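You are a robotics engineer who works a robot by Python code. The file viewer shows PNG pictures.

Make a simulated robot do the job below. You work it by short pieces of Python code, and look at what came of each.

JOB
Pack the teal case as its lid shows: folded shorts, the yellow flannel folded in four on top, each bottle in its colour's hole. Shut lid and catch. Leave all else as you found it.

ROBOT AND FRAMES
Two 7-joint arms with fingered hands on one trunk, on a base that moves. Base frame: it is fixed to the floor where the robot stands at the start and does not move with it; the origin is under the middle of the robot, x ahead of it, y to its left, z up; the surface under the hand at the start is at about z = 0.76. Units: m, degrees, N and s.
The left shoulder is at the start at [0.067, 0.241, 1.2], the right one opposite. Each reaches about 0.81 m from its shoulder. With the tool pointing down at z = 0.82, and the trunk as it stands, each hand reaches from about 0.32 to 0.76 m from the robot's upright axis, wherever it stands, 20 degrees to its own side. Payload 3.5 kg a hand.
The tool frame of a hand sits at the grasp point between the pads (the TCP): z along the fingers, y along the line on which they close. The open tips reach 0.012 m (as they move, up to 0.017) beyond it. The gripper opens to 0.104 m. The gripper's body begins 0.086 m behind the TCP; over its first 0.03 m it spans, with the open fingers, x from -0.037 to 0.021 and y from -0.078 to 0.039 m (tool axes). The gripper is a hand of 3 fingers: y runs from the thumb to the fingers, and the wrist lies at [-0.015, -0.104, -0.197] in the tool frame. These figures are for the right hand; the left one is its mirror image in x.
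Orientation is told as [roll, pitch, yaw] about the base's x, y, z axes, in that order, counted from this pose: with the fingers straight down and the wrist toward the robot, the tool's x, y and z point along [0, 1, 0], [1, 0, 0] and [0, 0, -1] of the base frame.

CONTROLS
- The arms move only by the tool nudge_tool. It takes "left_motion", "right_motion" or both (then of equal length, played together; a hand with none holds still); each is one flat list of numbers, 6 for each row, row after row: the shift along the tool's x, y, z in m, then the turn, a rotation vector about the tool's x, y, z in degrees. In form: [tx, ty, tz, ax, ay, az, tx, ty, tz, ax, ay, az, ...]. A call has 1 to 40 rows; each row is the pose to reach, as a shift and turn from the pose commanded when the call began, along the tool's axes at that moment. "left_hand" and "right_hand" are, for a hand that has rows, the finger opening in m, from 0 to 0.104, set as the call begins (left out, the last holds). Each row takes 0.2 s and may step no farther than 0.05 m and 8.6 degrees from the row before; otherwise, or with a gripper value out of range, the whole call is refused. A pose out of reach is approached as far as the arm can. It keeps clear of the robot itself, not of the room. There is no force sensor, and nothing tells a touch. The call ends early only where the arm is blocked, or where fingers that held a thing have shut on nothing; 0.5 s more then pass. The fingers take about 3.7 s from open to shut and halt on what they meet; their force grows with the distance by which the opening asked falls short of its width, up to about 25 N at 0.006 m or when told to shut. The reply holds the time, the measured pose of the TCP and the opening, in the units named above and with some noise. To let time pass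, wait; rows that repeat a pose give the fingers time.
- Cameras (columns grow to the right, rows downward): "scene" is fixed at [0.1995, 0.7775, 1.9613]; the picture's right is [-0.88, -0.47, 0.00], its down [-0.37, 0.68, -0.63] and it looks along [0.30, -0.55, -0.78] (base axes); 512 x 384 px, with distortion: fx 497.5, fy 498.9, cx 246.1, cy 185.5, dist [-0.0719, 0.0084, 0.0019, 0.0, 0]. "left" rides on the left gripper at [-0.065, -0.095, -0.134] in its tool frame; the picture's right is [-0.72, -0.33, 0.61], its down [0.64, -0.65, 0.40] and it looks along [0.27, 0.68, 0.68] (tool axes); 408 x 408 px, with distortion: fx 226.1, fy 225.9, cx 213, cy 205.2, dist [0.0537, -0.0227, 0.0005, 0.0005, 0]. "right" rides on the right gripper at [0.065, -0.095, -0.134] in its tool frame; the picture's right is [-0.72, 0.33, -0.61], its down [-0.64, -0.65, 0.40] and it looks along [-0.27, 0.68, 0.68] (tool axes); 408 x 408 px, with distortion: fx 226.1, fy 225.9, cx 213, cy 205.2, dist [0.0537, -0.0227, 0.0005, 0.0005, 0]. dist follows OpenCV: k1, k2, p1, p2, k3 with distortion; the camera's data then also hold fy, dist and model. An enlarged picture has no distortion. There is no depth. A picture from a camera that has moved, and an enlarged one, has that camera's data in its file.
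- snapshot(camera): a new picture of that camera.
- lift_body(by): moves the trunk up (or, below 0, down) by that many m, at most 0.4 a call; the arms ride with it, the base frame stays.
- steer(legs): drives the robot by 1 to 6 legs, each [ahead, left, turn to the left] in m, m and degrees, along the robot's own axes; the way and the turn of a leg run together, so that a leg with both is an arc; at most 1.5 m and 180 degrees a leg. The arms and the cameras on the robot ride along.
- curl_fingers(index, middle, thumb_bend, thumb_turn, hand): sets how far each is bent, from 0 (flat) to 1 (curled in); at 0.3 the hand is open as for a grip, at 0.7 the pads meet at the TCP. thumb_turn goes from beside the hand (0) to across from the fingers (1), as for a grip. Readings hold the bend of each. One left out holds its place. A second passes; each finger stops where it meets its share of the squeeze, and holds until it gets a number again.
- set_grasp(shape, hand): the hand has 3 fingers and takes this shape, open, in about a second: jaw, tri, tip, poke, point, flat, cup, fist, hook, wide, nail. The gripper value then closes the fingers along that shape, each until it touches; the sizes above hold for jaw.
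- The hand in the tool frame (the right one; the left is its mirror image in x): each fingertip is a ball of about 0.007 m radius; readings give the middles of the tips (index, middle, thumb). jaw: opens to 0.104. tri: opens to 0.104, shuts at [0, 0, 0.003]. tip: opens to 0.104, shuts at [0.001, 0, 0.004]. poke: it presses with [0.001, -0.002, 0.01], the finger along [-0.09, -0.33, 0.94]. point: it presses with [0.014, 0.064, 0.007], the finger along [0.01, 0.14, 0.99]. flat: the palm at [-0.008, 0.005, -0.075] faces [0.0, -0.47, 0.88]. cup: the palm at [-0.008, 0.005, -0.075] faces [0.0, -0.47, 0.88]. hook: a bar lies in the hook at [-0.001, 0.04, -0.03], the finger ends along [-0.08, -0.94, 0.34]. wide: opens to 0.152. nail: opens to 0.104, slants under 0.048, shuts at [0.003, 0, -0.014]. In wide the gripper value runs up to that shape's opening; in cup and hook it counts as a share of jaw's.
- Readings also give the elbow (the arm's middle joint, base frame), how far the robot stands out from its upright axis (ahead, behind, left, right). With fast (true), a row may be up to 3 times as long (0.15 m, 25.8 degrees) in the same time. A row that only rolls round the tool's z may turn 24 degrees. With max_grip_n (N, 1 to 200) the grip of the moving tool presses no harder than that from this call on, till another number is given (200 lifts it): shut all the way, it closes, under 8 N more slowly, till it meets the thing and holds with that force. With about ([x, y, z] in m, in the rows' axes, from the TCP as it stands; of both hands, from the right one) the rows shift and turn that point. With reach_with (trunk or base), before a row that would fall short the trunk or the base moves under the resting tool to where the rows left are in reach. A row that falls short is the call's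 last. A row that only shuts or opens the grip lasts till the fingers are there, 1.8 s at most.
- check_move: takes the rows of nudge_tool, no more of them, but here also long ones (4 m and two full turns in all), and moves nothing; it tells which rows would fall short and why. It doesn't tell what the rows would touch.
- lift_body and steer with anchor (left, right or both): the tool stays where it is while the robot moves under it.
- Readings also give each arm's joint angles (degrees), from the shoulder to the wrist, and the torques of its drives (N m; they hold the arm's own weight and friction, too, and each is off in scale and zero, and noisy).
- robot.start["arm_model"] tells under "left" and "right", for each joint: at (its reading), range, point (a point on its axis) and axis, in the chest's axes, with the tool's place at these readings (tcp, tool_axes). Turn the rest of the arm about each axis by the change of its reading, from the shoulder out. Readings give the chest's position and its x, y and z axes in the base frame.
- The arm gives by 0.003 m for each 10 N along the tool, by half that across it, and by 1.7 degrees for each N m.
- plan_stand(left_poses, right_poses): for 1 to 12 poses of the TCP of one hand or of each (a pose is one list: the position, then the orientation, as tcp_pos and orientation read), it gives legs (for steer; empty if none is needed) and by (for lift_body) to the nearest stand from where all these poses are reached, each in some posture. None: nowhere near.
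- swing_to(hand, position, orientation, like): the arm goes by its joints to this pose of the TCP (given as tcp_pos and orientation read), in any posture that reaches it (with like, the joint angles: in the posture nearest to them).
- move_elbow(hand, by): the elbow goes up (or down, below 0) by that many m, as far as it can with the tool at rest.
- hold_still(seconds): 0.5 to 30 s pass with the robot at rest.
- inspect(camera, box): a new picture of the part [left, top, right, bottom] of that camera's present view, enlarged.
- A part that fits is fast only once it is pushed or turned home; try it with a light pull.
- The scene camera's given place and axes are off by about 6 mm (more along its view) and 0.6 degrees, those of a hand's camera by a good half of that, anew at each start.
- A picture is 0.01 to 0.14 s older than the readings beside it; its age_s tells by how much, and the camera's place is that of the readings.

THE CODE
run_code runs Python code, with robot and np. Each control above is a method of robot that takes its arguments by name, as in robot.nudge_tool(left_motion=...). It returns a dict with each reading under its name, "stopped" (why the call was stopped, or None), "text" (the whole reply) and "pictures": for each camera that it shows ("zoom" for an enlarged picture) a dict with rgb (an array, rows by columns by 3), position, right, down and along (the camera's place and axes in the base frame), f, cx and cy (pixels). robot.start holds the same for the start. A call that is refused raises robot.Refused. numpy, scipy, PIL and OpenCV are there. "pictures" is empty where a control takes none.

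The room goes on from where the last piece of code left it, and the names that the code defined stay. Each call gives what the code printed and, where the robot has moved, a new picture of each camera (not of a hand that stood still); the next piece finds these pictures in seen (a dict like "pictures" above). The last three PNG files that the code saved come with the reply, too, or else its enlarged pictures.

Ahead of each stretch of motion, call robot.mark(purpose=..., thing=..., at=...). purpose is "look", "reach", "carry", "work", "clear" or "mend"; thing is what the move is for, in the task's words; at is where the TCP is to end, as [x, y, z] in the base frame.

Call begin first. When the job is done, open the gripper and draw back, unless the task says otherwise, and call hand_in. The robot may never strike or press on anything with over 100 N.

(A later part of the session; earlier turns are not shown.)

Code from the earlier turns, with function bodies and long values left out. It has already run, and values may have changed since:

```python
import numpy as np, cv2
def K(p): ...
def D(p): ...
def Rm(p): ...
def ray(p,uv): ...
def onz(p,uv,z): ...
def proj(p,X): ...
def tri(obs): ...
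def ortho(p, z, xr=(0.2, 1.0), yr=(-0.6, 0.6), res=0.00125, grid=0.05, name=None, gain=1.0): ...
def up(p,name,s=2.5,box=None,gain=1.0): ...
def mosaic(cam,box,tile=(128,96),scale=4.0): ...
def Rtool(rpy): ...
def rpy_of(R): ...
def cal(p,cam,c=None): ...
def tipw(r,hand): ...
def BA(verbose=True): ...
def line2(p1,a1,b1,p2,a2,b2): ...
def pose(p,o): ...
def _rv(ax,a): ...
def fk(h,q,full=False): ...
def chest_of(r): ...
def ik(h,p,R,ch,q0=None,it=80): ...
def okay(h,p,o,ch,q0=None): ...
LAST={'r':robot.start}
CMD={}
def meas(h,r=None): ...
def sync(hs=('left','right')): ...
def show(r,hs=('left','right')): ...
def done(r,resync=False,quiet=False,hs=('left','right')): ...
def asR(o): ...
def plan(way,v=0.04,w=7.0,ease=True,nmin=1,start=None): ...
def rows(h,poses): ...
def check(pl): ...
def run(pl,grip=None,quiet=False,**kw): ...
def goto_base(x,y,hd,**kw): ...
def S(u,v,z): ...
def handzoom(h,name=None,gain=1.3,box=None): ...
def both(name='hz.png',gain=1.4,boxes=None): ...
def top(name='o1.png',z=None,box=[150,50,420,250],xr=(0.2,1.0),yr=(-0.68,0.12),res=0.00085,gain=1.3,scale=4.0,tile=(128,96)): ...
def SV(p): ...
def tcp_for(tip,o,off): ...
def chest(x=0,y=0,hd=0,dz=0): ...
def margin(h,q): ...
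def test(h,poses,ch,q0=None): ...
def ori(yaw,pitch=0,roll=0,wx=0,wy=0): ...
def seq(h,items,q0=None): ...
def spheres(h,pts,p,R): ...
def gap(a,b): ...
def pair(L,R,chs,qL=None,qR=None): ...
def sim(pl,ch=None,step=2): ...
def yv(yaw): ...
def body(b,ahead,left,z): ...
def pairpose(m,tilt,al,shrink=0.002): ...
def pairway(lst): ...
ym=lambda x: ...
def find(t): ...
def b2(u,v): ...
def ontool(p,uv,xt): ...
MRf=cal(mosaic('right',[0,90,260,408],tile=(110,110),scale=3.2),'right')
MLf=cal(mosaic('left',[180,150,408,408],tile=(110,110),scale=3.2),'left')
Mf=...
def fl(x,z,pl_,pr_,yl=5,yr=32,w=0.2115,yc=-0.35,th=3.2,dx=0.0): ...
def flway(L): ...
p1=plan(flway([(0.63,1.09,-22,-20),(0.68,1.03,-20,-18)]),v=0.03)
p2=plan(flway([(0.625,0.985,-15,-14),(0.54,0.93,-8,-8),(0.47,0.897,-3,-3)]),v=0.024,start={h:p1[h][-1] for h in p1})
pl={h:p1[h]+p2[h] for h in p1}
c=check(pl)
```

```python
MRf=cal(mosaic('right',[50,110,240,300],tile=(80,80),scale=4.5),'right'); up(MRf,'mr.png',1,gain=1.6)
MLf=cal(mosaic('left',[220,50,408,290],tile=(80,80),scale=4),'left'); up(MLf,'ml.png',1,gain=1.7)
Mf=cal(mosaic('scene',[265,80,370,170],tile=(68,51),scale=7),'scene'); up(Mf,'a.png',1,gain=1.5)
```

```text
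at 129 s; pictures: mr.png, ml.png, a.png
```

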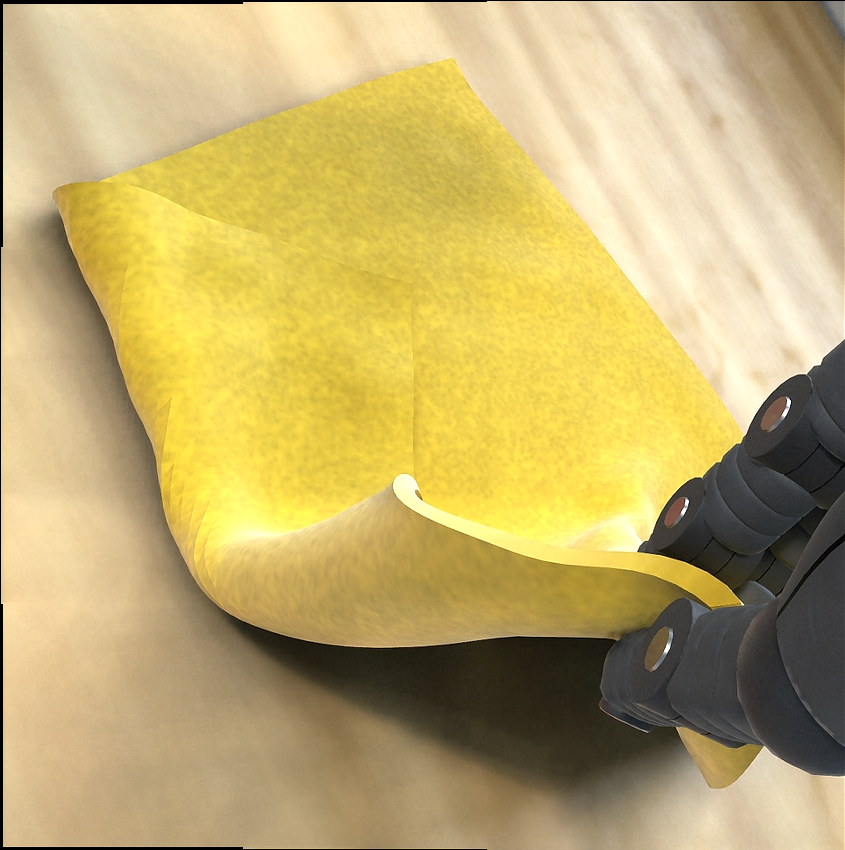

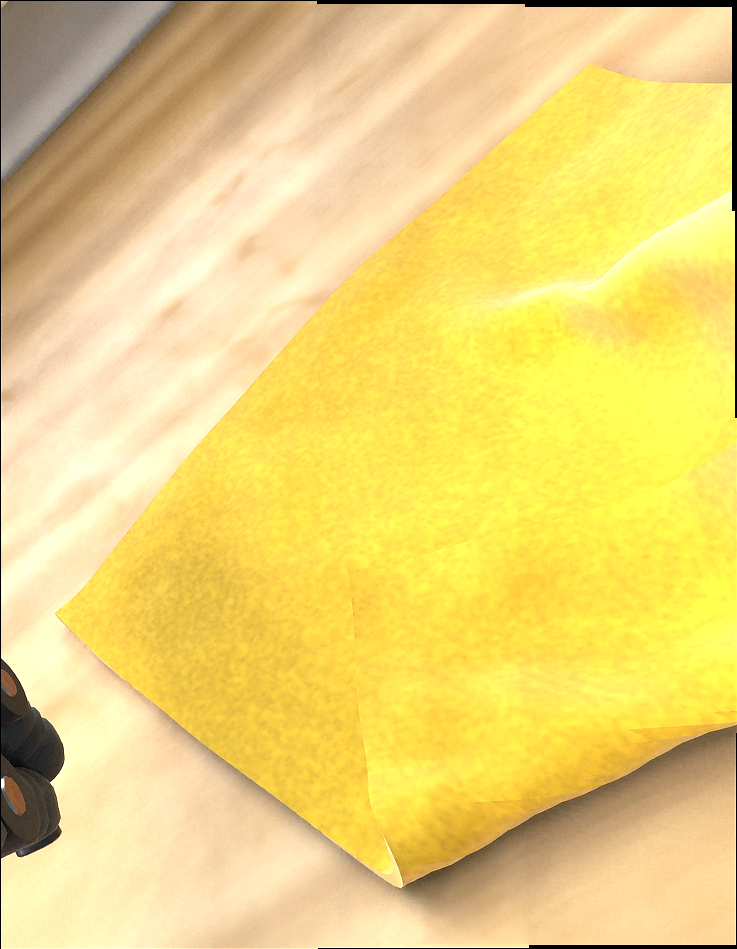

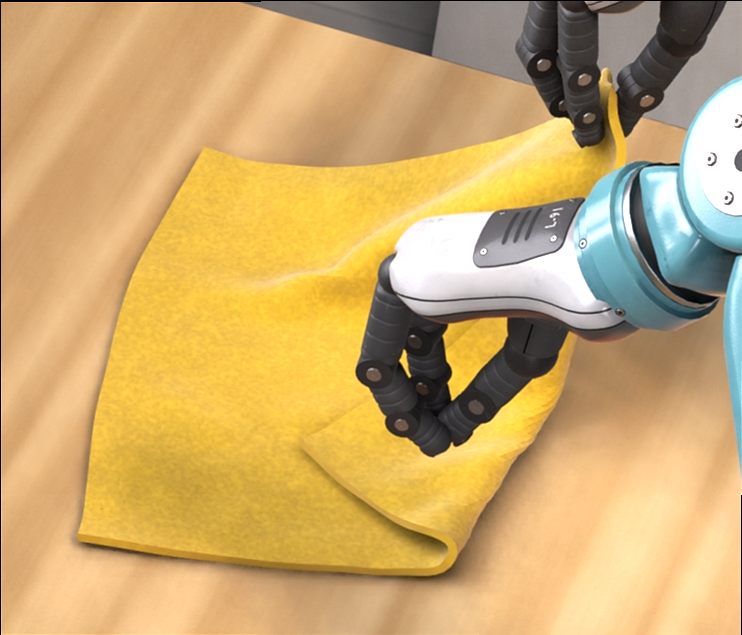

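```python
Dp=tri([(MRf,(412,284)),(MLf,(349,570)),(Mf,(301,438))]); print('D',Dp)
Cp=tri([(MRf,(454,59)),(MLf,(56,613)),(Mf,(80,535))]); print('C',Cp)
Bp=tri([(MLf,(590,65)),(Mf,(205,149))]); print('B',Bp)
print('loop',tri([(MRf,(54,192)),(MLf,(402,887)),(Mf,(456,555))]))
print('DA edge',onz(MRf,(413,470),0.769),onz(MLf,(470,540),0.769),'DC edge',onz(MRf,(200,215),0.771),onz(Mf,(385,508),0.771))
print('apex',[onz(MRf,uv,0.772) for uv in [(120,365),(165,510),(215,600)]])
```

```text
D (array([ 0.5509, -0.3222,  0.7719]), array([0.0002, 0.0005, 0.0007]))
C (array([ 0.6186, -0.2228,  0.7669]), array([0.0009, 0.0005, 0.0005]))
B (array([ 0.6786, -0.4931,  0.7645]), array([0.0003, 0.0003]))
loop (array([ 0.4579, -0.2851,  0.7747]), array([0.0008, 0.0017, 0.0011]))
DA edge [ 0.524  -0.3821  0.769 ] [ 0.5367 -0.3543  0.769 ] DC edge [ 0.4944 -0.2922  0.771 ] [ 0.4996 -0.3009  0.771 ]
apex [array([ 0.4578, -0.3361,  0.772 ]), array([ 0.4543, -0.3765,  0.772 ]), array([ 0.4569, -0.4019,  0.772 ])]
at 129 s; pictures: none, as the robot has not moved
```

```python
robot.mark(purpose='mend',thing='yellow flannel',at=[0.535,-0.328,0.779])
yL=15; oL=ori(yL,5)
fL=Dp[0]+0.014*yv(yL); fL[2]=0.772
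sL=fL-oL@np.array([0.0025,0.030,0.004]); print(sL)
pl=plan({'left':[((0.51,-0.30,0.85),ori(10,2)),(sL+[0,0,0.028],oL)],'right':[((0.51,-0.485,0.893),ori(38,0)),((0.535,-0.497,0.885),ori(42,2))]},v=0.016,w=4)
sim(pl); c=check(pl)
if 'short' not in c['text']:
    r=run(pl,grip={'left':0.046})
    MLf=cal(mosaic('left',[170,140,360,330],tile=(80,80),scale=4),'left'); up(MLf,'ml.png',1,gain=1.25)
    MRf=cal(mosaic('right',[20,90,240,330],tile=(90,90),scale=4),'right'); up(MRf,'mr.png',1,gain=1.3)
```

```text
[ 0.5365 -0.3286  0.7786]
min gap 0.067 at 10 elbow z min {'left': np.float64(0.971), 'right': np.float64(1.105)}
11 rows: every row is in reach
left fingertips at the last pose, as now bent (base frame): [[0.543, -0.334, 0.801], [0.534, -0.317, 0.804], [0.531, -0.329, 0.804]]
right fingertips at the last pose, as now bent (base frame): [[0.534, -0.49, 0.881], [0.543, -0.5, 0.881], [0.528, -0.503, 0.881]]
t 131.8 stopped None base [0.0007, -0.3798, 3.1] chest [0.0405, -0.3809, 1.2227]
  left [0.5369, -0.3283, 0.8067] [-0.1, 5.0, 14.9] gap 0.046 bend [0.53, 0.53, 0.52, 1.0] 
     tips [[-0.0062, 0.0296, 0.0036], [0.0108, 0.0301, 0.0041], [-0.0004, -0.0309, 0.0033]] 
     q [42.2, 0.0, -47.9, 76.0, -1.1, -83.5, 58.1] tq [15.64, -5.14, 1.41, 5.98, -0.44, 0.24, -0.04] elb [0.24, -0.151, 0.987]
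  right [0.5349, -0.4965, 0.885] [0.0, 1.8, 41.8] gap 0.0 bend [0.7, 0.7, 0.7, 1.0] 
     tips [[0.0063, 0.0046, 0.0043], [-0.0088, 0.0043, 0.0042], [0.0003, -0.0089, 0.0032]] 
     q [73.1, 42.9, -83.4, 98.1, 59.3, -49.6, 21.6] tq [16.55, 1.96, 9.04, 0.92, -0.37, 0.43, 0.06] elb [0.304, -0.793, 1.128]
   err left [0.4 0.3 0.1]
   err right [-0.1  0.5  0. ]
at 132 s; pictures: scene, right, left, ml.png, mr.png
```

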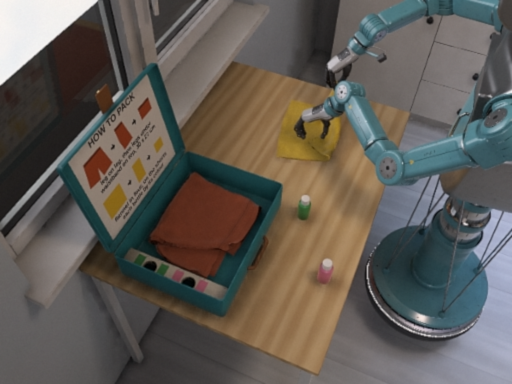

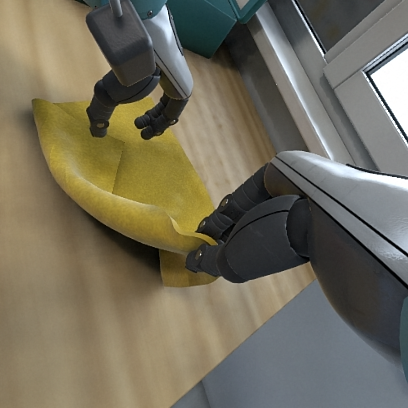

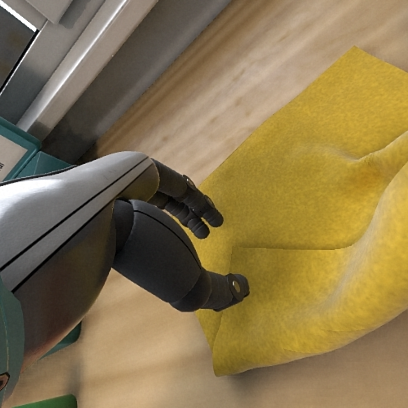

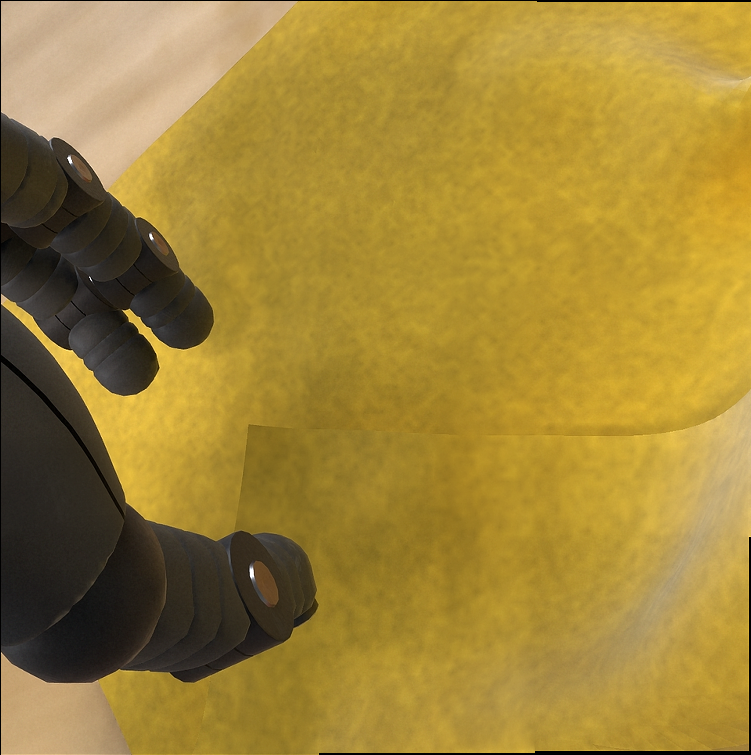

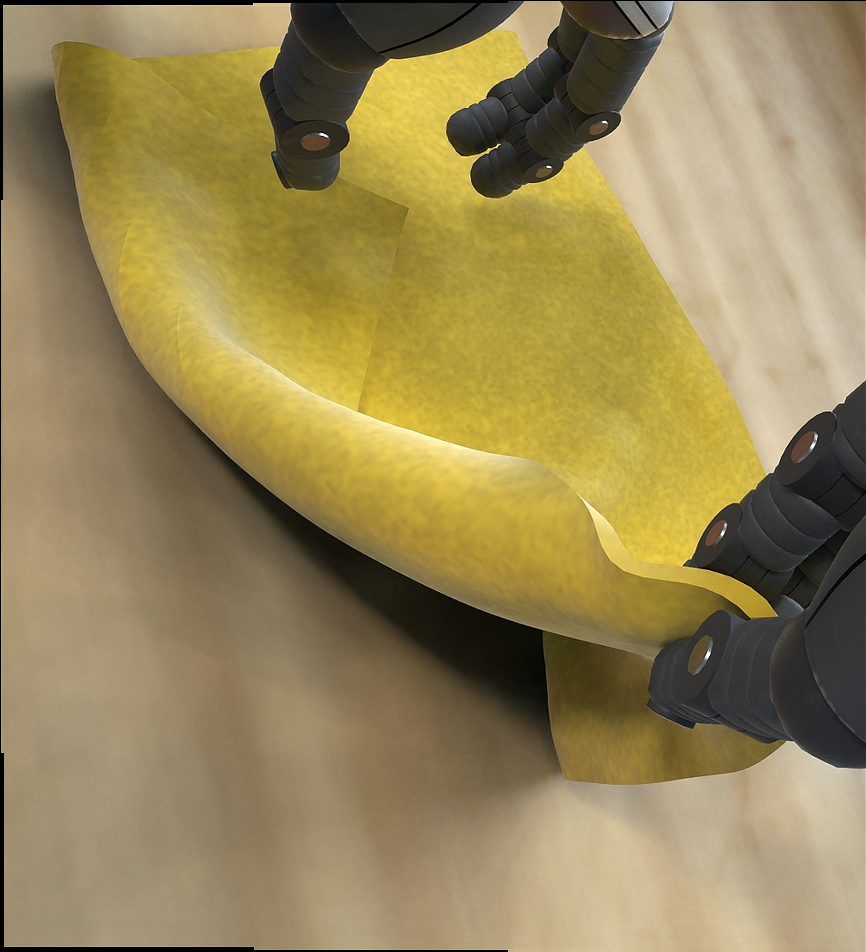

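```python
Dp=tri([(MRf,(408,208)),(MLf,(248,425))]); print('D',Dp)
fL=Dp[0]+0.0135*yv(yL); fL[2]=0.7722
sL=fL-oL@np.array([0.0025,0.030,0.004]); print(sL)
pl=plan({'left':[(sL,oL)]},v=0.012)
r=run(pl); print(tipw(r,'left'))
a=cal(robot.inspect(camera='right',box=[80,100,190,210])['pictures']['zoom'],'right'); up(a,'a.png',2,gain=1.5)
handzoom('left','b.png',gain=1.4)
```

```text
D (array([ 0.551 , -0.3206,  0.7706]), array([0.0007, 0.0007]))
[ 0.5362 -0.3272  0.7788]
t 132.8 stopped None base [0.0007, -0.3798, 3.1] chest [0.0406, -0.3809, 1.2227]
  left [0.5364, -0.3273, 0.7786] [-0.1, 5.0, 14.8] gap 0.046 bend [0.53, 0.53, 0.52, 1.0] 
     tips [[-0.0062, 0.0296, 0.0036], [0.0108, 0.0301, 0.0041], [-0.0004, -0.0309, 0.0033]] 
     q [40.9, -0.4, -48.4, 71.6, -2.2, -78.5, 59.1] tq [15.52, -5.2, 1.23, 6.13, -0.38, 0.16, -0.04] elb [0.235, -0.154, 0.982]
   err left [ 0.2 -0.1 -0.2]
[[ 0.5662 -0.3258  0.7724]
 [ 0.5623 -0.3093  0.7719]
 [ 0.5065 -0.3356  0.778 ]]
at 133 s; pictures: scene, left, a.png, b.png
```

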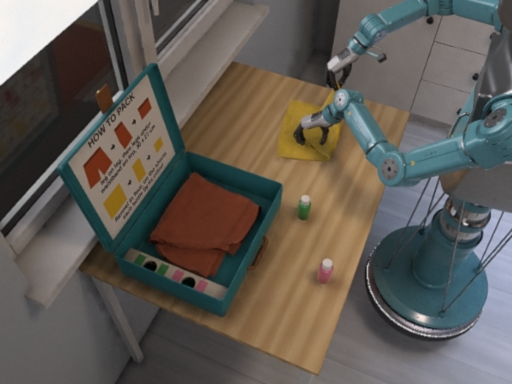

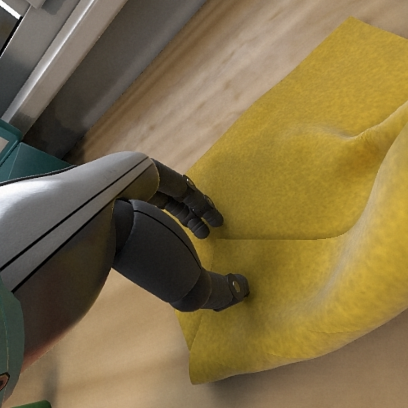

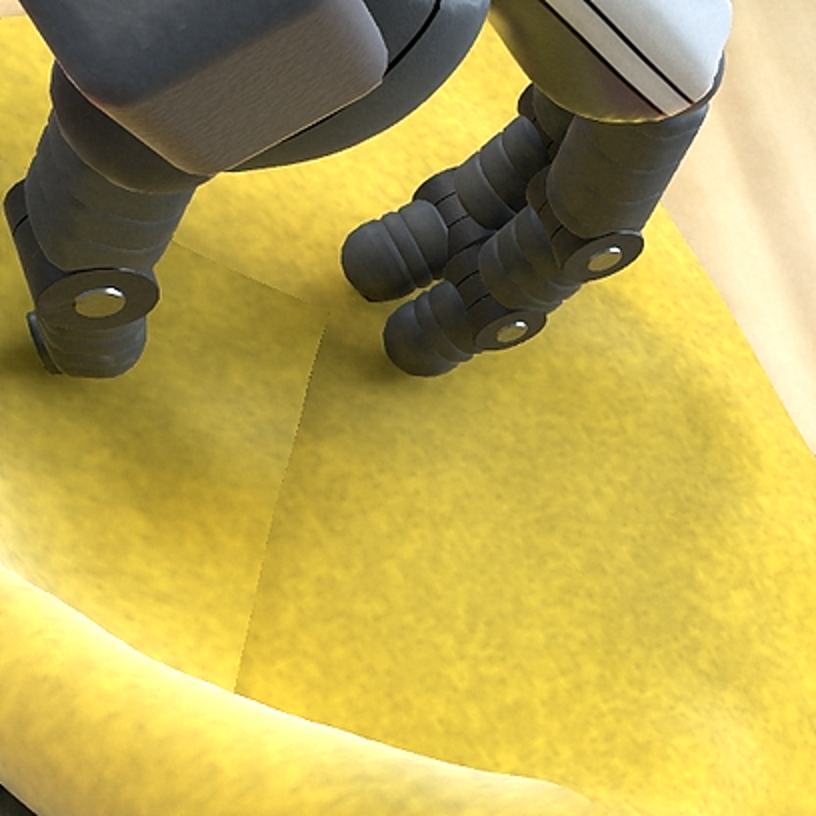

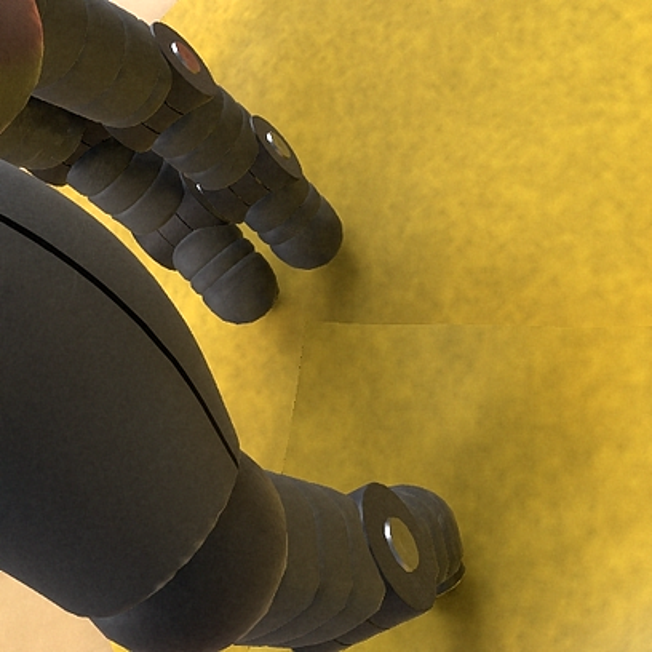

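```python
ts=[0.0,0.15,0.32,0.5,0.68,0.85,1,1,1,1,1]
pl={'left':[(np.array([*(sL-0.022*t*yv(yL))[:2],0.7772-0.0012*t]),oL) for t in ts]}
r=run(pl,grip={'left':0}); print(tipw(r,'left'))
a=cal(robot.inspect(camera='right',box=[60,90,180,210])['pictures']['zoom'],'right'); up(a,'a.png',2,gain=1.5)
handzoom('left','b.png',gain=1.4)
```

```text
t 135.5 stopped None base [0.0007, -0.3798, 3.1] chest [0.0404, -0.3809, 1.2227]
  left [0.5152, -0.3326, 0.7771] [-0.1, 5.0, 14.9] gap 0.0 bend [0.7, 0.71, 0.67, 1.0] 
     tips [[-0.0068, 0.0026, 0.0036], [0.007, 0.0027, 0.0041], [-0.0005, -0.0129, 0.0025]] 
     q [37.9, 0.4, -49.3, 76.8, -3.9, -81.1, 60.3] tq [13.46, -4.24, 1.03, 5.56, -0.15, 0.04, -0.11] elb [0.222, -0.15, 0.972]
   err left [0.3 0.3 1.1]
[[ 0.5192 -0.3386  0.7733]
 [ 0.5157 -0.3252  0.7728]
 [ 0.5027 -0.3364  0.7757]]
at 135 s; pictures: scene, left, a.png, b.png
```

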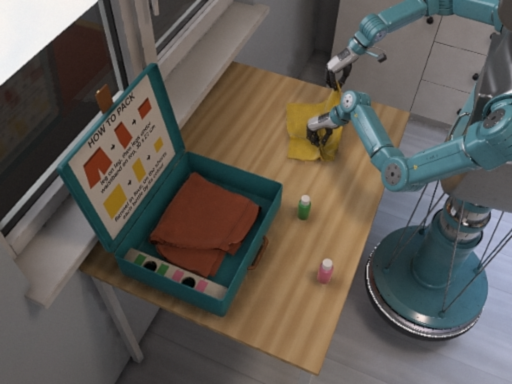

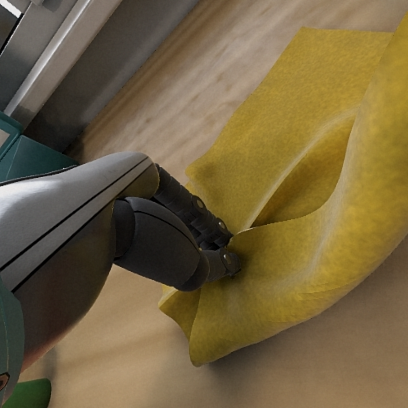

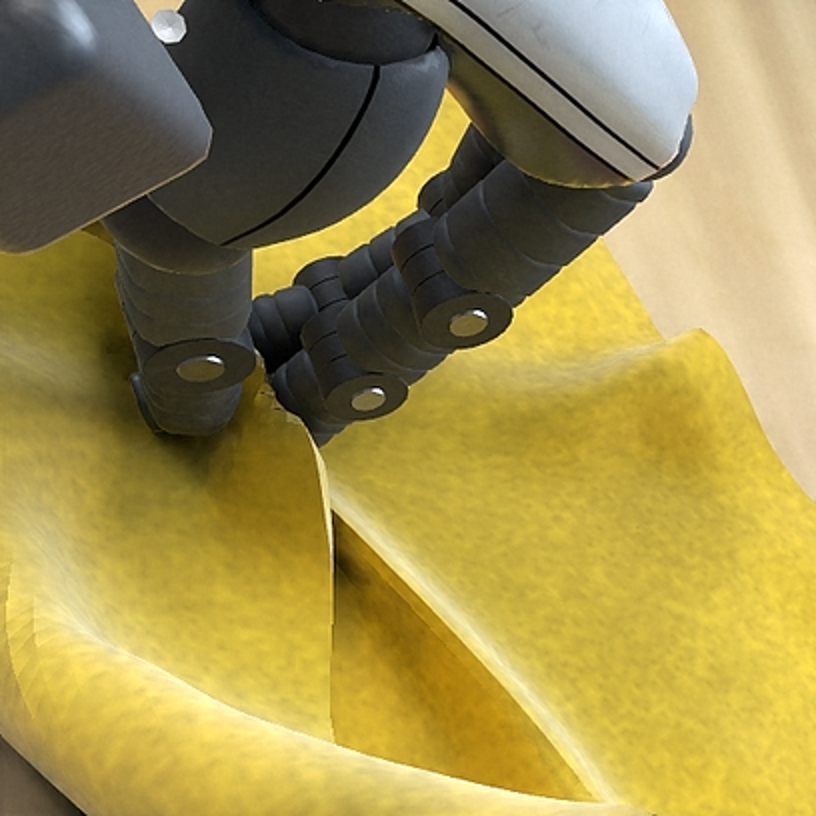

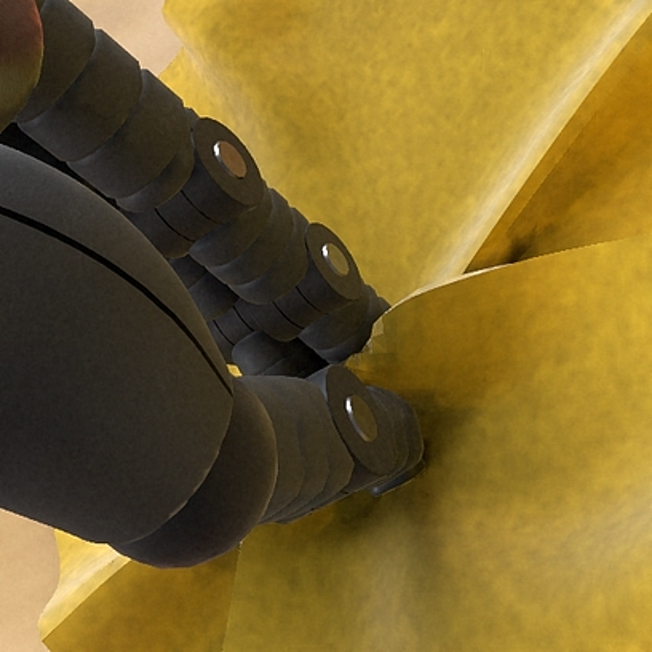

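```python
pl=plan({'left':[((0.512,-0.328,0.82),ori(15,3))]},v=0.014)
r=run(pl)
a=cal(robot.inspect(camera='right',box=[20,60,220,260])['pictures']['zoom'],'right'); up(a,'a.png',2,gain=1.5)
handzoom('left','b.png',gain=1.4,box=[140,140,380,380])
Mf=cal(mosaic('scene',[265,80,370,170],tile=(68,51),scale=7),'scene'); up(Mf,'c.png',1,gain=1.5)
```

```text
t 137.0 stopped None base [0.0007, -0.3798, 3.1] chest [0.0408, -0.3809, 1.222]
  left [0.5125, -0.3276, 0.8202] [0.2, 3.2, 14.9] gap 0.0 bend [0.7, 0.71, 0.67, 1.0] 
     tips [[-0.0068, 0.0026, 0.0036], [0.007, 0.0027, 0.0041], [-0.0011, -0.0126, 0.0045]] 
     q [39.1, 2.5, -49.6, 86.0, -3.3, -88.8, 59.6] tq [14.35, -5.03, 1.42, 5.96, -0.43, 0.15, -0.05] elb [0.227, -0.139, 0.975]
   err left [0.5 0.4 0.2]
at 137 s; pictures: scene, left, a.png, b.png, c.png
```

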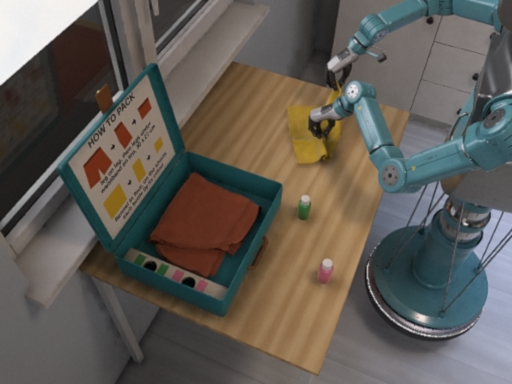

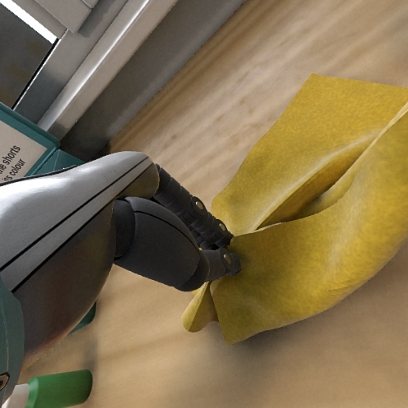

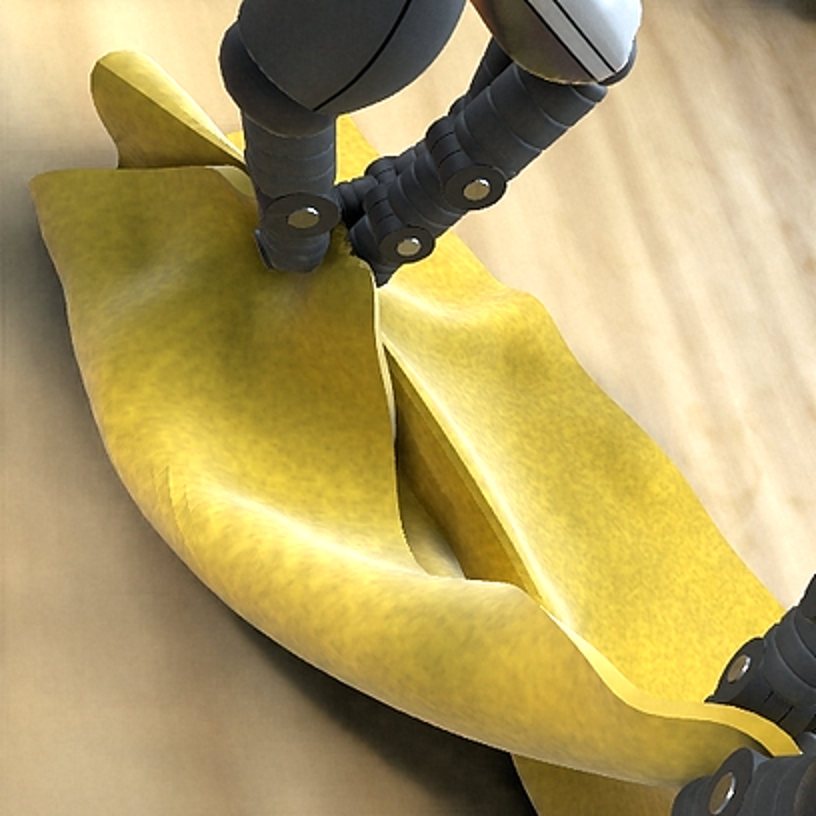

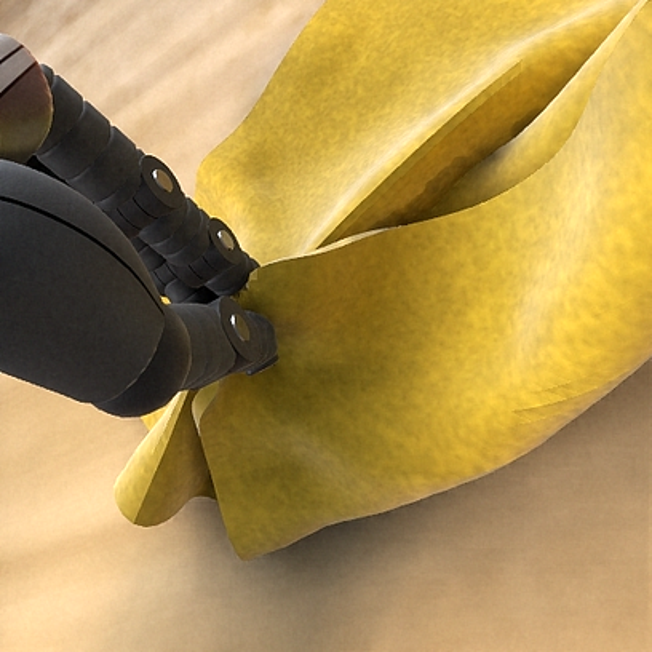

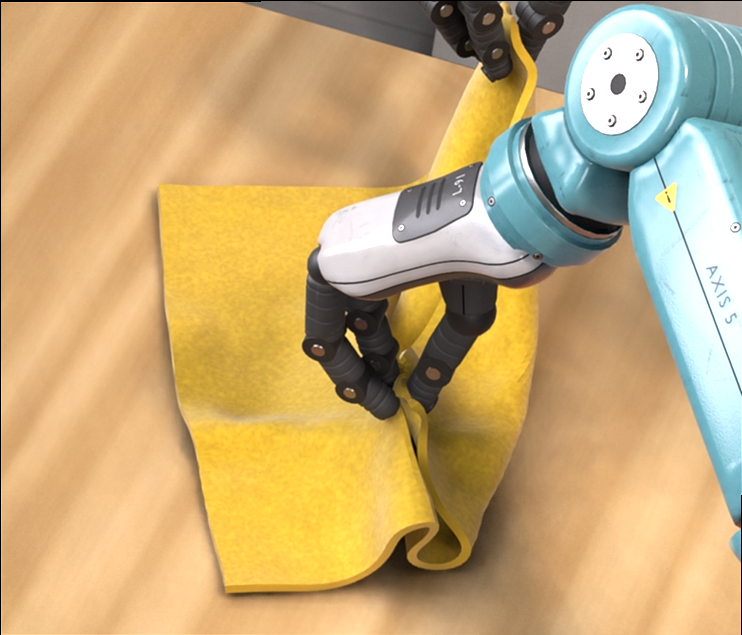

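```python
print('B',onz(Mf,(161,184),0.765),'C',onz(Mf,(226,586),0.765))
robot.mark(purpose='mend',thing='yellow flannel',at=[0.555,-0.26,0.775])
pl=plan({'left':[((0.495,-0.325,0.815),ori(15,0))],'right':[((0.48,-0.505,0.85),ori(38,0)),((0.445,-0.505,0.805),ori(35,0))][1:]},v=0.022)
sim(pl); c=check(pl)
if 'short' not in c['text']:
    r=run(pl,quiet=True)
    hold={h:[CMD[h]]*5 for h in CMD}
    p1=plan({'left':[((0.497,-0.315,0.86),ori(20,0)),((0.535,-0.262,0.85),ori(35,0))],'right':[((0.45,-0.505,0.86),ori(25,0)),((0.59,-0.47,0.86),ori(-10,0))]},v=0.03)
    pl={h:hold[h]+p1[h] for h in p1}
    sim(pl); c=check(pl)
    if 'short' not in c['text']:
        r=run(pl,grip={'left':0.046,'right':0.046})
        M=top(z=0.765,xr=(0.3,0.8),yr=(-0.6,-0.1),res=0.0006,box=[230,60,400,200],tile=(85,64),scale=5)
```

```text
B [ 0.6868 -0.4578  0.765 ] C [ 0.5463 -0.2274  0.765 ]
min gap 0.063 at 4 elbow z min {'left': np.float64(0.963), 'right': np.float64(1.079)}
7 rows: every row is in reach
left fingertips at the last pose, as now bent (base frame): [[0.5, -0.33, 0.811], [0.495, -0.317, 0.811], [0.483, -0.329, 0.811]]
right fingertips at the last pose, as now bent (base frame): [[0.445, -0.498, 0.801], [0.453, -0.509, 0.801], [0.438, -0.51, 0.801]]
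   err left [-0.2  0.4 -0.3]
   err right [-0.5 -0.4  0.6]
min gap -0.019 at 13 elbow z min {'left': np.float64(0.964), 'right': np.float64(1.07)}
15 rows: every row is in reach
left fingertips at the last pose, as now bent (base frame): [[0.541, -0.265, 0.846], [0.532, -0.255, 0.846], [0.525, -0.27, 0.846]]
right fingertips at the last pose, as now bent (base frame): [[0.595, -0.465, 0.856], [0.592, -0.478, 0.856], [0.581, -0.468, 0.856]]
t 143.0 stopped None base [0.0007, -0.3798, 3.1] chest [0.0409, -0.3808, 1.222]
  left [0.5365, -0.2585, 0.85] [-0.2, 2.8, 36.7] gap 0.0467 bend [0.52, 0.52, 0.52, 1.0] 
     tips [[-0.006, 0.0299, 0.0037], [0.0101, 0.0318, 0.0036], [-0.0001, -0.0316, 0.0034]] 
     q [41.4, 2.8, -41.4, 85.3, -8.1, -99.2, 69.1] tq [13.47, -9.24, -1.02, 8.4, 0.22, 0.45, -0.74] elb [0.2381, -0.134, 0.984]
  right [0.5892, -0.4703, 0.8602] [1.9, -1.6, -7.7] gap 0.0448 bend [0.52, 0.52, 0.54, 1.0] 
     tips [[0.0061, 0.03, 0.0038], [-0.0106, 0.0301, 0.0042], [0.0001, -0.031, 0.0024]] 
     q [62.8, 24.6, -72.7, 87.2, 23.5, -75.4, 73.9] tq [20.15, -0.15, 9.47, 0.92, -0.85, 0.25, 0.62] elb [0.32, -0.708, 1.068]
   err left [1.5 3.5 0. ]
   err right [-0.8 -0.3  0.2]
at 143 s; pictures: scene, right, left, o1.png
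```

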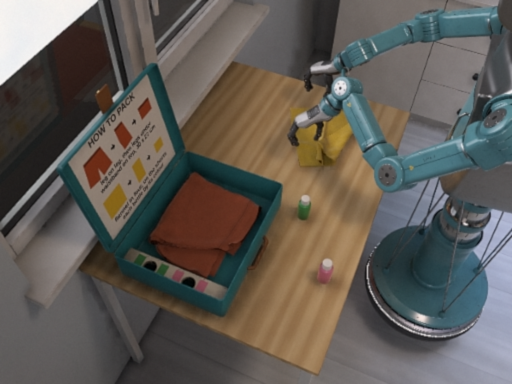

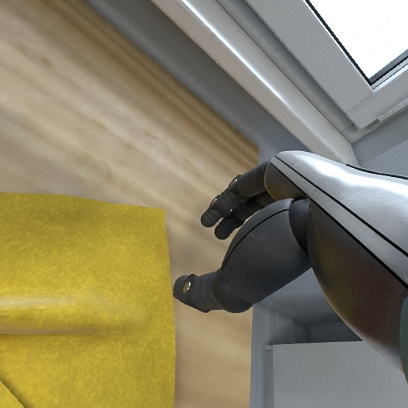

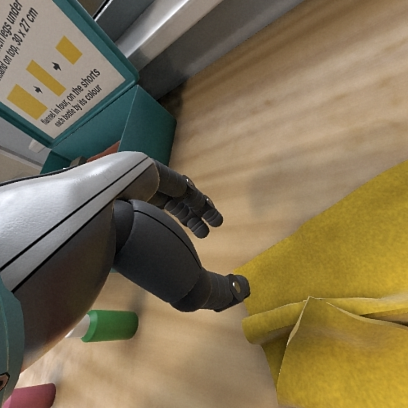

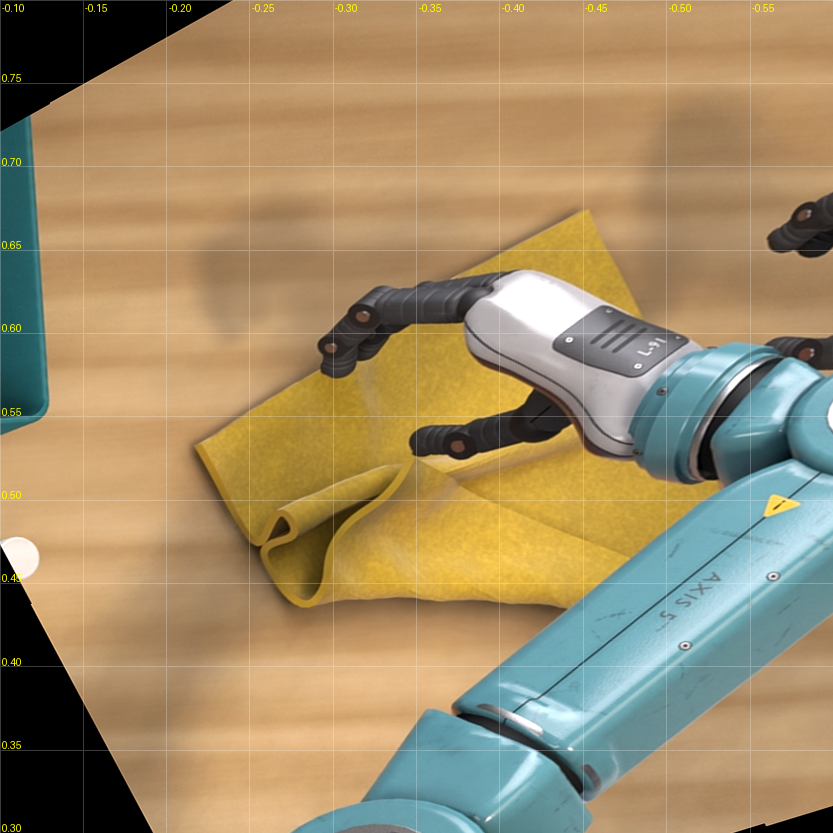

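```python
def safe(pl,ming=0.012,skip=0):
    res=sim(pl); g=[gap(a,b) for a,b in zip(res['left'],res['right'])][skip:]
    c=check(pl); ok=('every row is in reach' in c['text']) and min(g)>ming
    if not ok: print('NOT RUN',np.round(g,3))
    return ok
Mf=M
Cq=np.array([0.533,-0.218,0.7665]); Bq=np.array([0.674,-0.452,0.765])
e=(Cq-Bq); e[2]=0; e/=np.linalg.norm(e); nyaw=np.degrees(np.arctan2(-e[0],e[1])); print(nyaw)
yL=nyaw+8; yR=nyaw-8; oL=ori(yL,2.5); oR=ori(yR,2.5)
fL=Cq-0.017*e+0.015*yv(yL); fL[2]=0.7673; fR=Bq+0.017*e+0.015*yv(yR); fR[2]=0.7673
sL=fL-oL@np.array([0.0025,0.030,0.004]); sR=fR-oR@np.array([-0.0025,0.030,0.004]); print(sL,sR)
pl=plan({'left':[(sL+[0,0,0.03],oL)],'right':[(sR+[0,0,0.03],oR)]},v=0.02,w=5)
if safe(pl,skip=2):
    r=run(pl)
    MLf=cal(mosaic('left',[170,140,360,330],tile=(80,80),scale=4),'left'); up(MLf,'ml.png',1,gain=1.25)
    MRf=cal(mosaic('right',[70,140,260,330],tile=(80,80),scale=4),'right'); up(MRf,'mr.png',1,gain=1.3)
```

```text
31.071658060846314
[ 0.5319 -0.2438  0.7726] [ 0.6506 -0.4409  0.7726]
min gap -0.015 at 0 elbow z min {'left': np.float64(0.973), 'right': np.float64(1.071)}
9 rows: every row is in reach
left fingertips at the last pose, as now bent (base frame): [[0.559, -0.229, 0.797], [0.549, -0.215, 0.797], [0.508, -0.263, 0.801]]
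right fingertips at the last pose, as now bent (base frame): [[0.676, -0.424, 0.797], [0.682, -0.439, 0.797], [0.622, -0.453, 0.801]]
NOT RUN [-0.004  0.002  0.01   0.017  0.026  0.032  0.035]
at 143 s; pictures: scene
```

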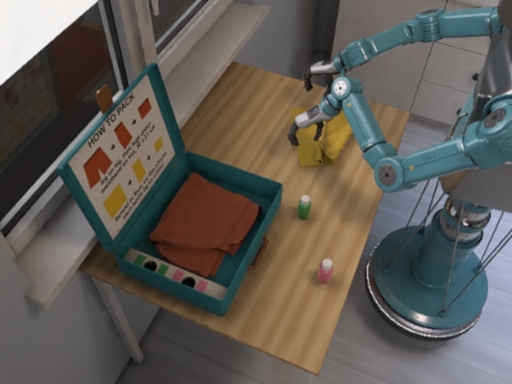

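```python
r=run(pl)
MLf=cal(mosaic('left',[170,140,360,330],tile=(80,80),scale=4),'left'); up(MLf,'ml.png',1,gain=1.25)
MRf=cal(mosaic('right',[70,140,260,330],tile=(80,80),scale=4),'right'); up(MRf,'mr.png',1,gain=1.3)
```

```text
t 145.3 stopped None base [0.0007, -0.3798, 3.1] chest [0.0407, -0.3809, 1.2219]
  left [0.5316, -0.2437, 0.8027] [0.0, 2.5, 39.3] gap 0.0467 bend [0.52, 0.52, 0.52, 1.0] 
     tips [[-0.006, 0.0299, 0.0037], [0.0101, 0.0318, 0.0036], [-0.0001, -0.0316, 0.0034]] 
     q [37.7, 3.8, -41.6, 80.9, -10.5, -92.9, 72.9] tq [16.0, -3.64, 1.34, 5.65, -0.37, 0.03, -0.1] elb [0.222, -0.13, 0.972]
  right [0.6507, -0.4412, 0.8028] [0.0, 2.4, 23.1] gap 0.0448 bend [0.52, 0.52, 0.54, 1.0] 
     tips [[0.0061, 0.03, 0.0038], [-0.0106, 0.0301, 0.0042], [0.0001, -0.031, 0.0024]] 
     q [67.6, 11.2, -75.2, 47.0, 51.0, -43.8, 21.4] tq [21.16, 0.57, 5.67, 1.18, -0.35, 0.45, 0.07] elb [0.341, -0.638, 1.08]
   err left [-0.3  0.1  0.1]
   err right [ 0.1 -0.3  0.2]
at 145 s; pictures: scene, right, left, ml.png, mr.png
```

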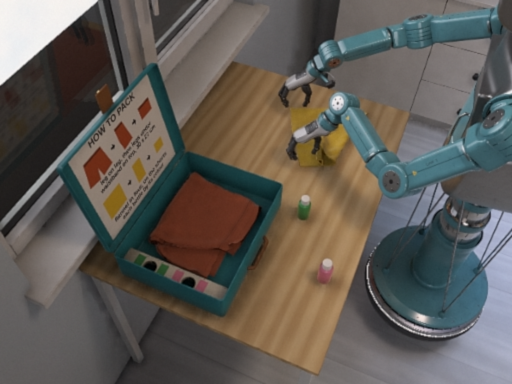

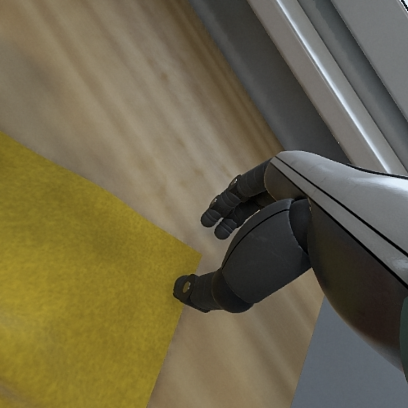

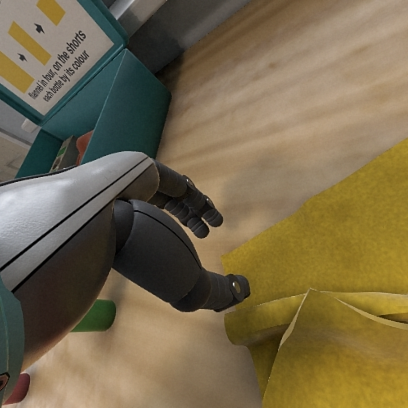

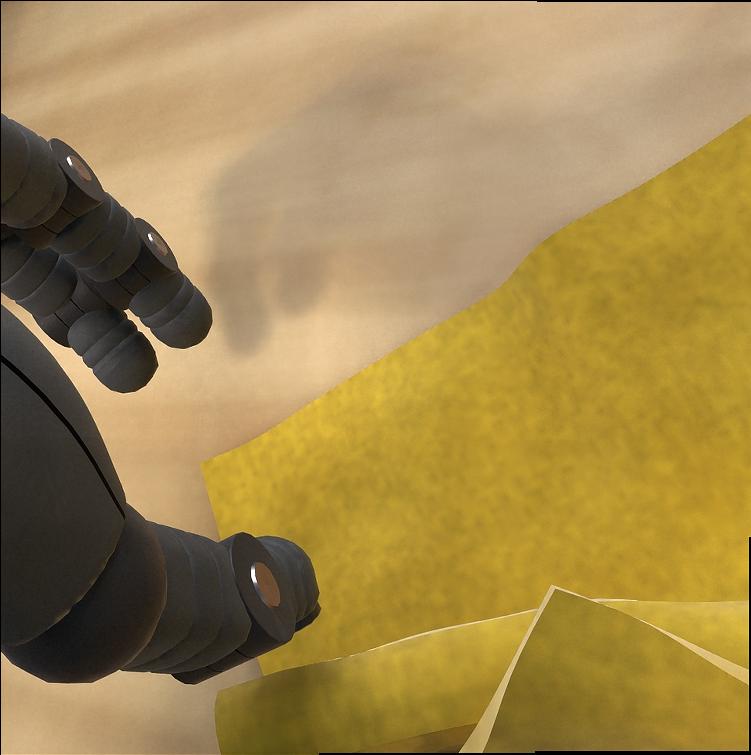

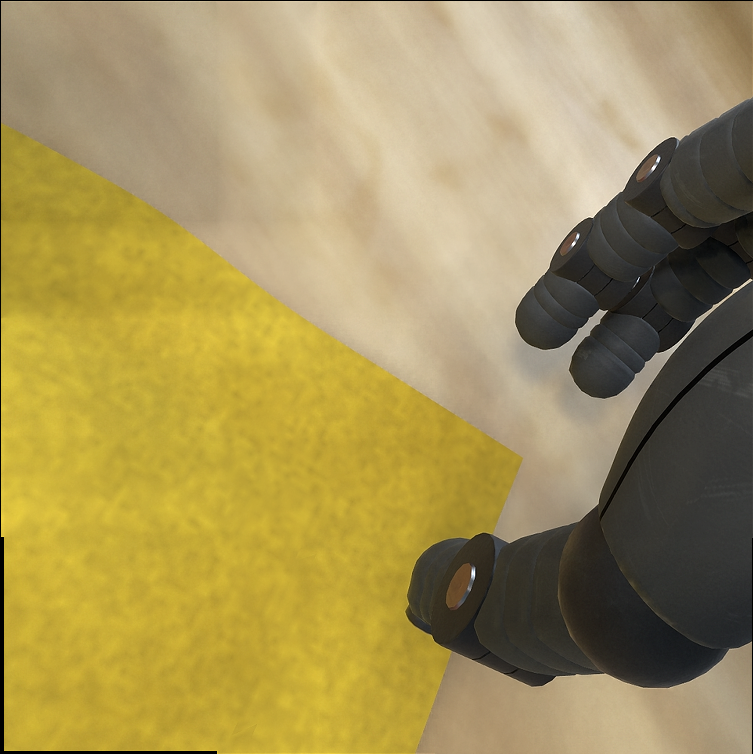

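```python
Cq=onz(MLf,(202,464),0.7655); Bq=onz(MRf,(522,458),0.7645); print(Cq,Bq,onz(MLf,(300,655),0.775))
fL=Cq-0.018*e+0.014*yv(yL); fL[2]=0.7672; fR=Bq+0.018*e+0.014*yv(yR); fR[2]=0.7672
oL=ori(yL,4); oR=ori(yR,4)
sL=fL-oL@np.array([0.0025,0.0305,0.004]); sR=fR-oR@np.array([-0.0025,0.030,0.004]); print(sL,sR)
pl=plan({'left':[(sL,oL)],'right':[(sR,oR)]},v=0.012)
if safe(pl):
    r=run(pl,quiet=True); print(tipw(r,'left'),tipw(r,'right'))
    ts=[0.0,0.15,0.32,0.5,0.68,0.85,1,1,1,1,1]
    pl={'left':[(sL-0.022*t*yv(yL)-[0,0,0.0003*t],oL) for t in ts],'right':[(sR-0.022*t*yv(yR)-[0,0,0.0003*t],oR) for t in ts]}
    r=run(pl,grip={'left':0,'right':0}); print(tipw(r,'left'),tipw(r,'right'))
    both(gain=1.4,boxes=[[150,160,330,340],[110,150,290,330]])
    Mf=cal(mosaic('scene',[265,80,370,180],tile=(68,51),scale=7),'scene'); up(Mf,'c.png',1,gain=1.5)
```

```text
[ 0.5324 -0.2176  0.7655] [ 0.6755 -0.4504  0.7645] [ 0.4961 -0.256   0.775 ]
[ 0.5307 -0.2452  0.7733] [ 0.6509 -0.4388  0.7733]
min gap 0.034 at 3 elbow z min {'left': np.float64(0.97), 'right': np.float64(1.075)}
4 rows: every row is in reach
left fingertips at the last pose, as now bent (base frame): [[0.557, -0.23, 0.767], [0.547, -0.217, 0.767], [0.506, -0.264, 0.773]]
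right fingertips at the last pose, as now bent (base frame): [[0.676, -0.422, 0.767], [0.682, -0.437, 0.767], [0.622, -0.451, 0.773]]
   err left [-0.1  0.3  0.5]
   err right [ 0.2 -0.2  0.9]
[[ 0.5573 -0.2308  0.768 ]
 [ 0.5486 -0.2171  0.7681]
 [ 0.5061 -0.2651  0.7726]] [[ 0.676  -0.4217  0.7684]
 [ 0.6826 -0.4371  0.768 ]
 [ 0.6225 -0.4511  0.7739]]
t 151.0 stopped None base [0.0007, -0.3798, 3.1] chest [0.0404, -0.3808, 1.222]
  left [0.5146, -0.2585, 0.7754] [0.1, 3.9, 39.3] gap 0.0 bend [0.69, 0.71, 0.7, 1.0] 
     tips [[-0.0066, 0.0032, 0.0033], [0.0119, 0.0028, 0.0026], [-0.0011, -0.0131, 0.0042]] 
     q [35.5, 2.9, -43.6, 79.0, -10.7, -90.9, 75.9] tq [12.2, -3.22, 0.8, 4.67, -0.07, -0.06, -0.13] elb [0.212, -0.136, 0.965]
  right [0.6308, -0.4474, 0.7745] [-0.1, 3.9, 23.1] gap 0.0 bend [0.69, 0.71, 0.68, 1.0] 
     tips [[0.0077, 0.0043, 0.0052], [-0.013, 0.0006, 0.0036], [0.0, -0.0126, 0.0037]] 
     q [65.3, 12.7, -78.0, 49.0, 50.1, -42.5, 24.2] tq [18.18, 0.25, 4.71, 0.67, -0.21, 0.08, 0.05] elb [0.3349, -0.646, 1.069]
   err left [0.9 0.5 2.4]
   err right [0.2 0.  1.5]
[[ 0.5211 -0.2617  0.7719]
 [ 0.5091 -0.2476  0.7726]
 [ 0.505  -0.2678  0.7721]] [[ 0.6314 -0.4388  0.769 ]
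 [ 0.6362 -0.4592  0.7709]
 [ 0.619  -0.4524  0.7717]]
at 151 s; pictures: scene, right, left, hz.png, c.png
```

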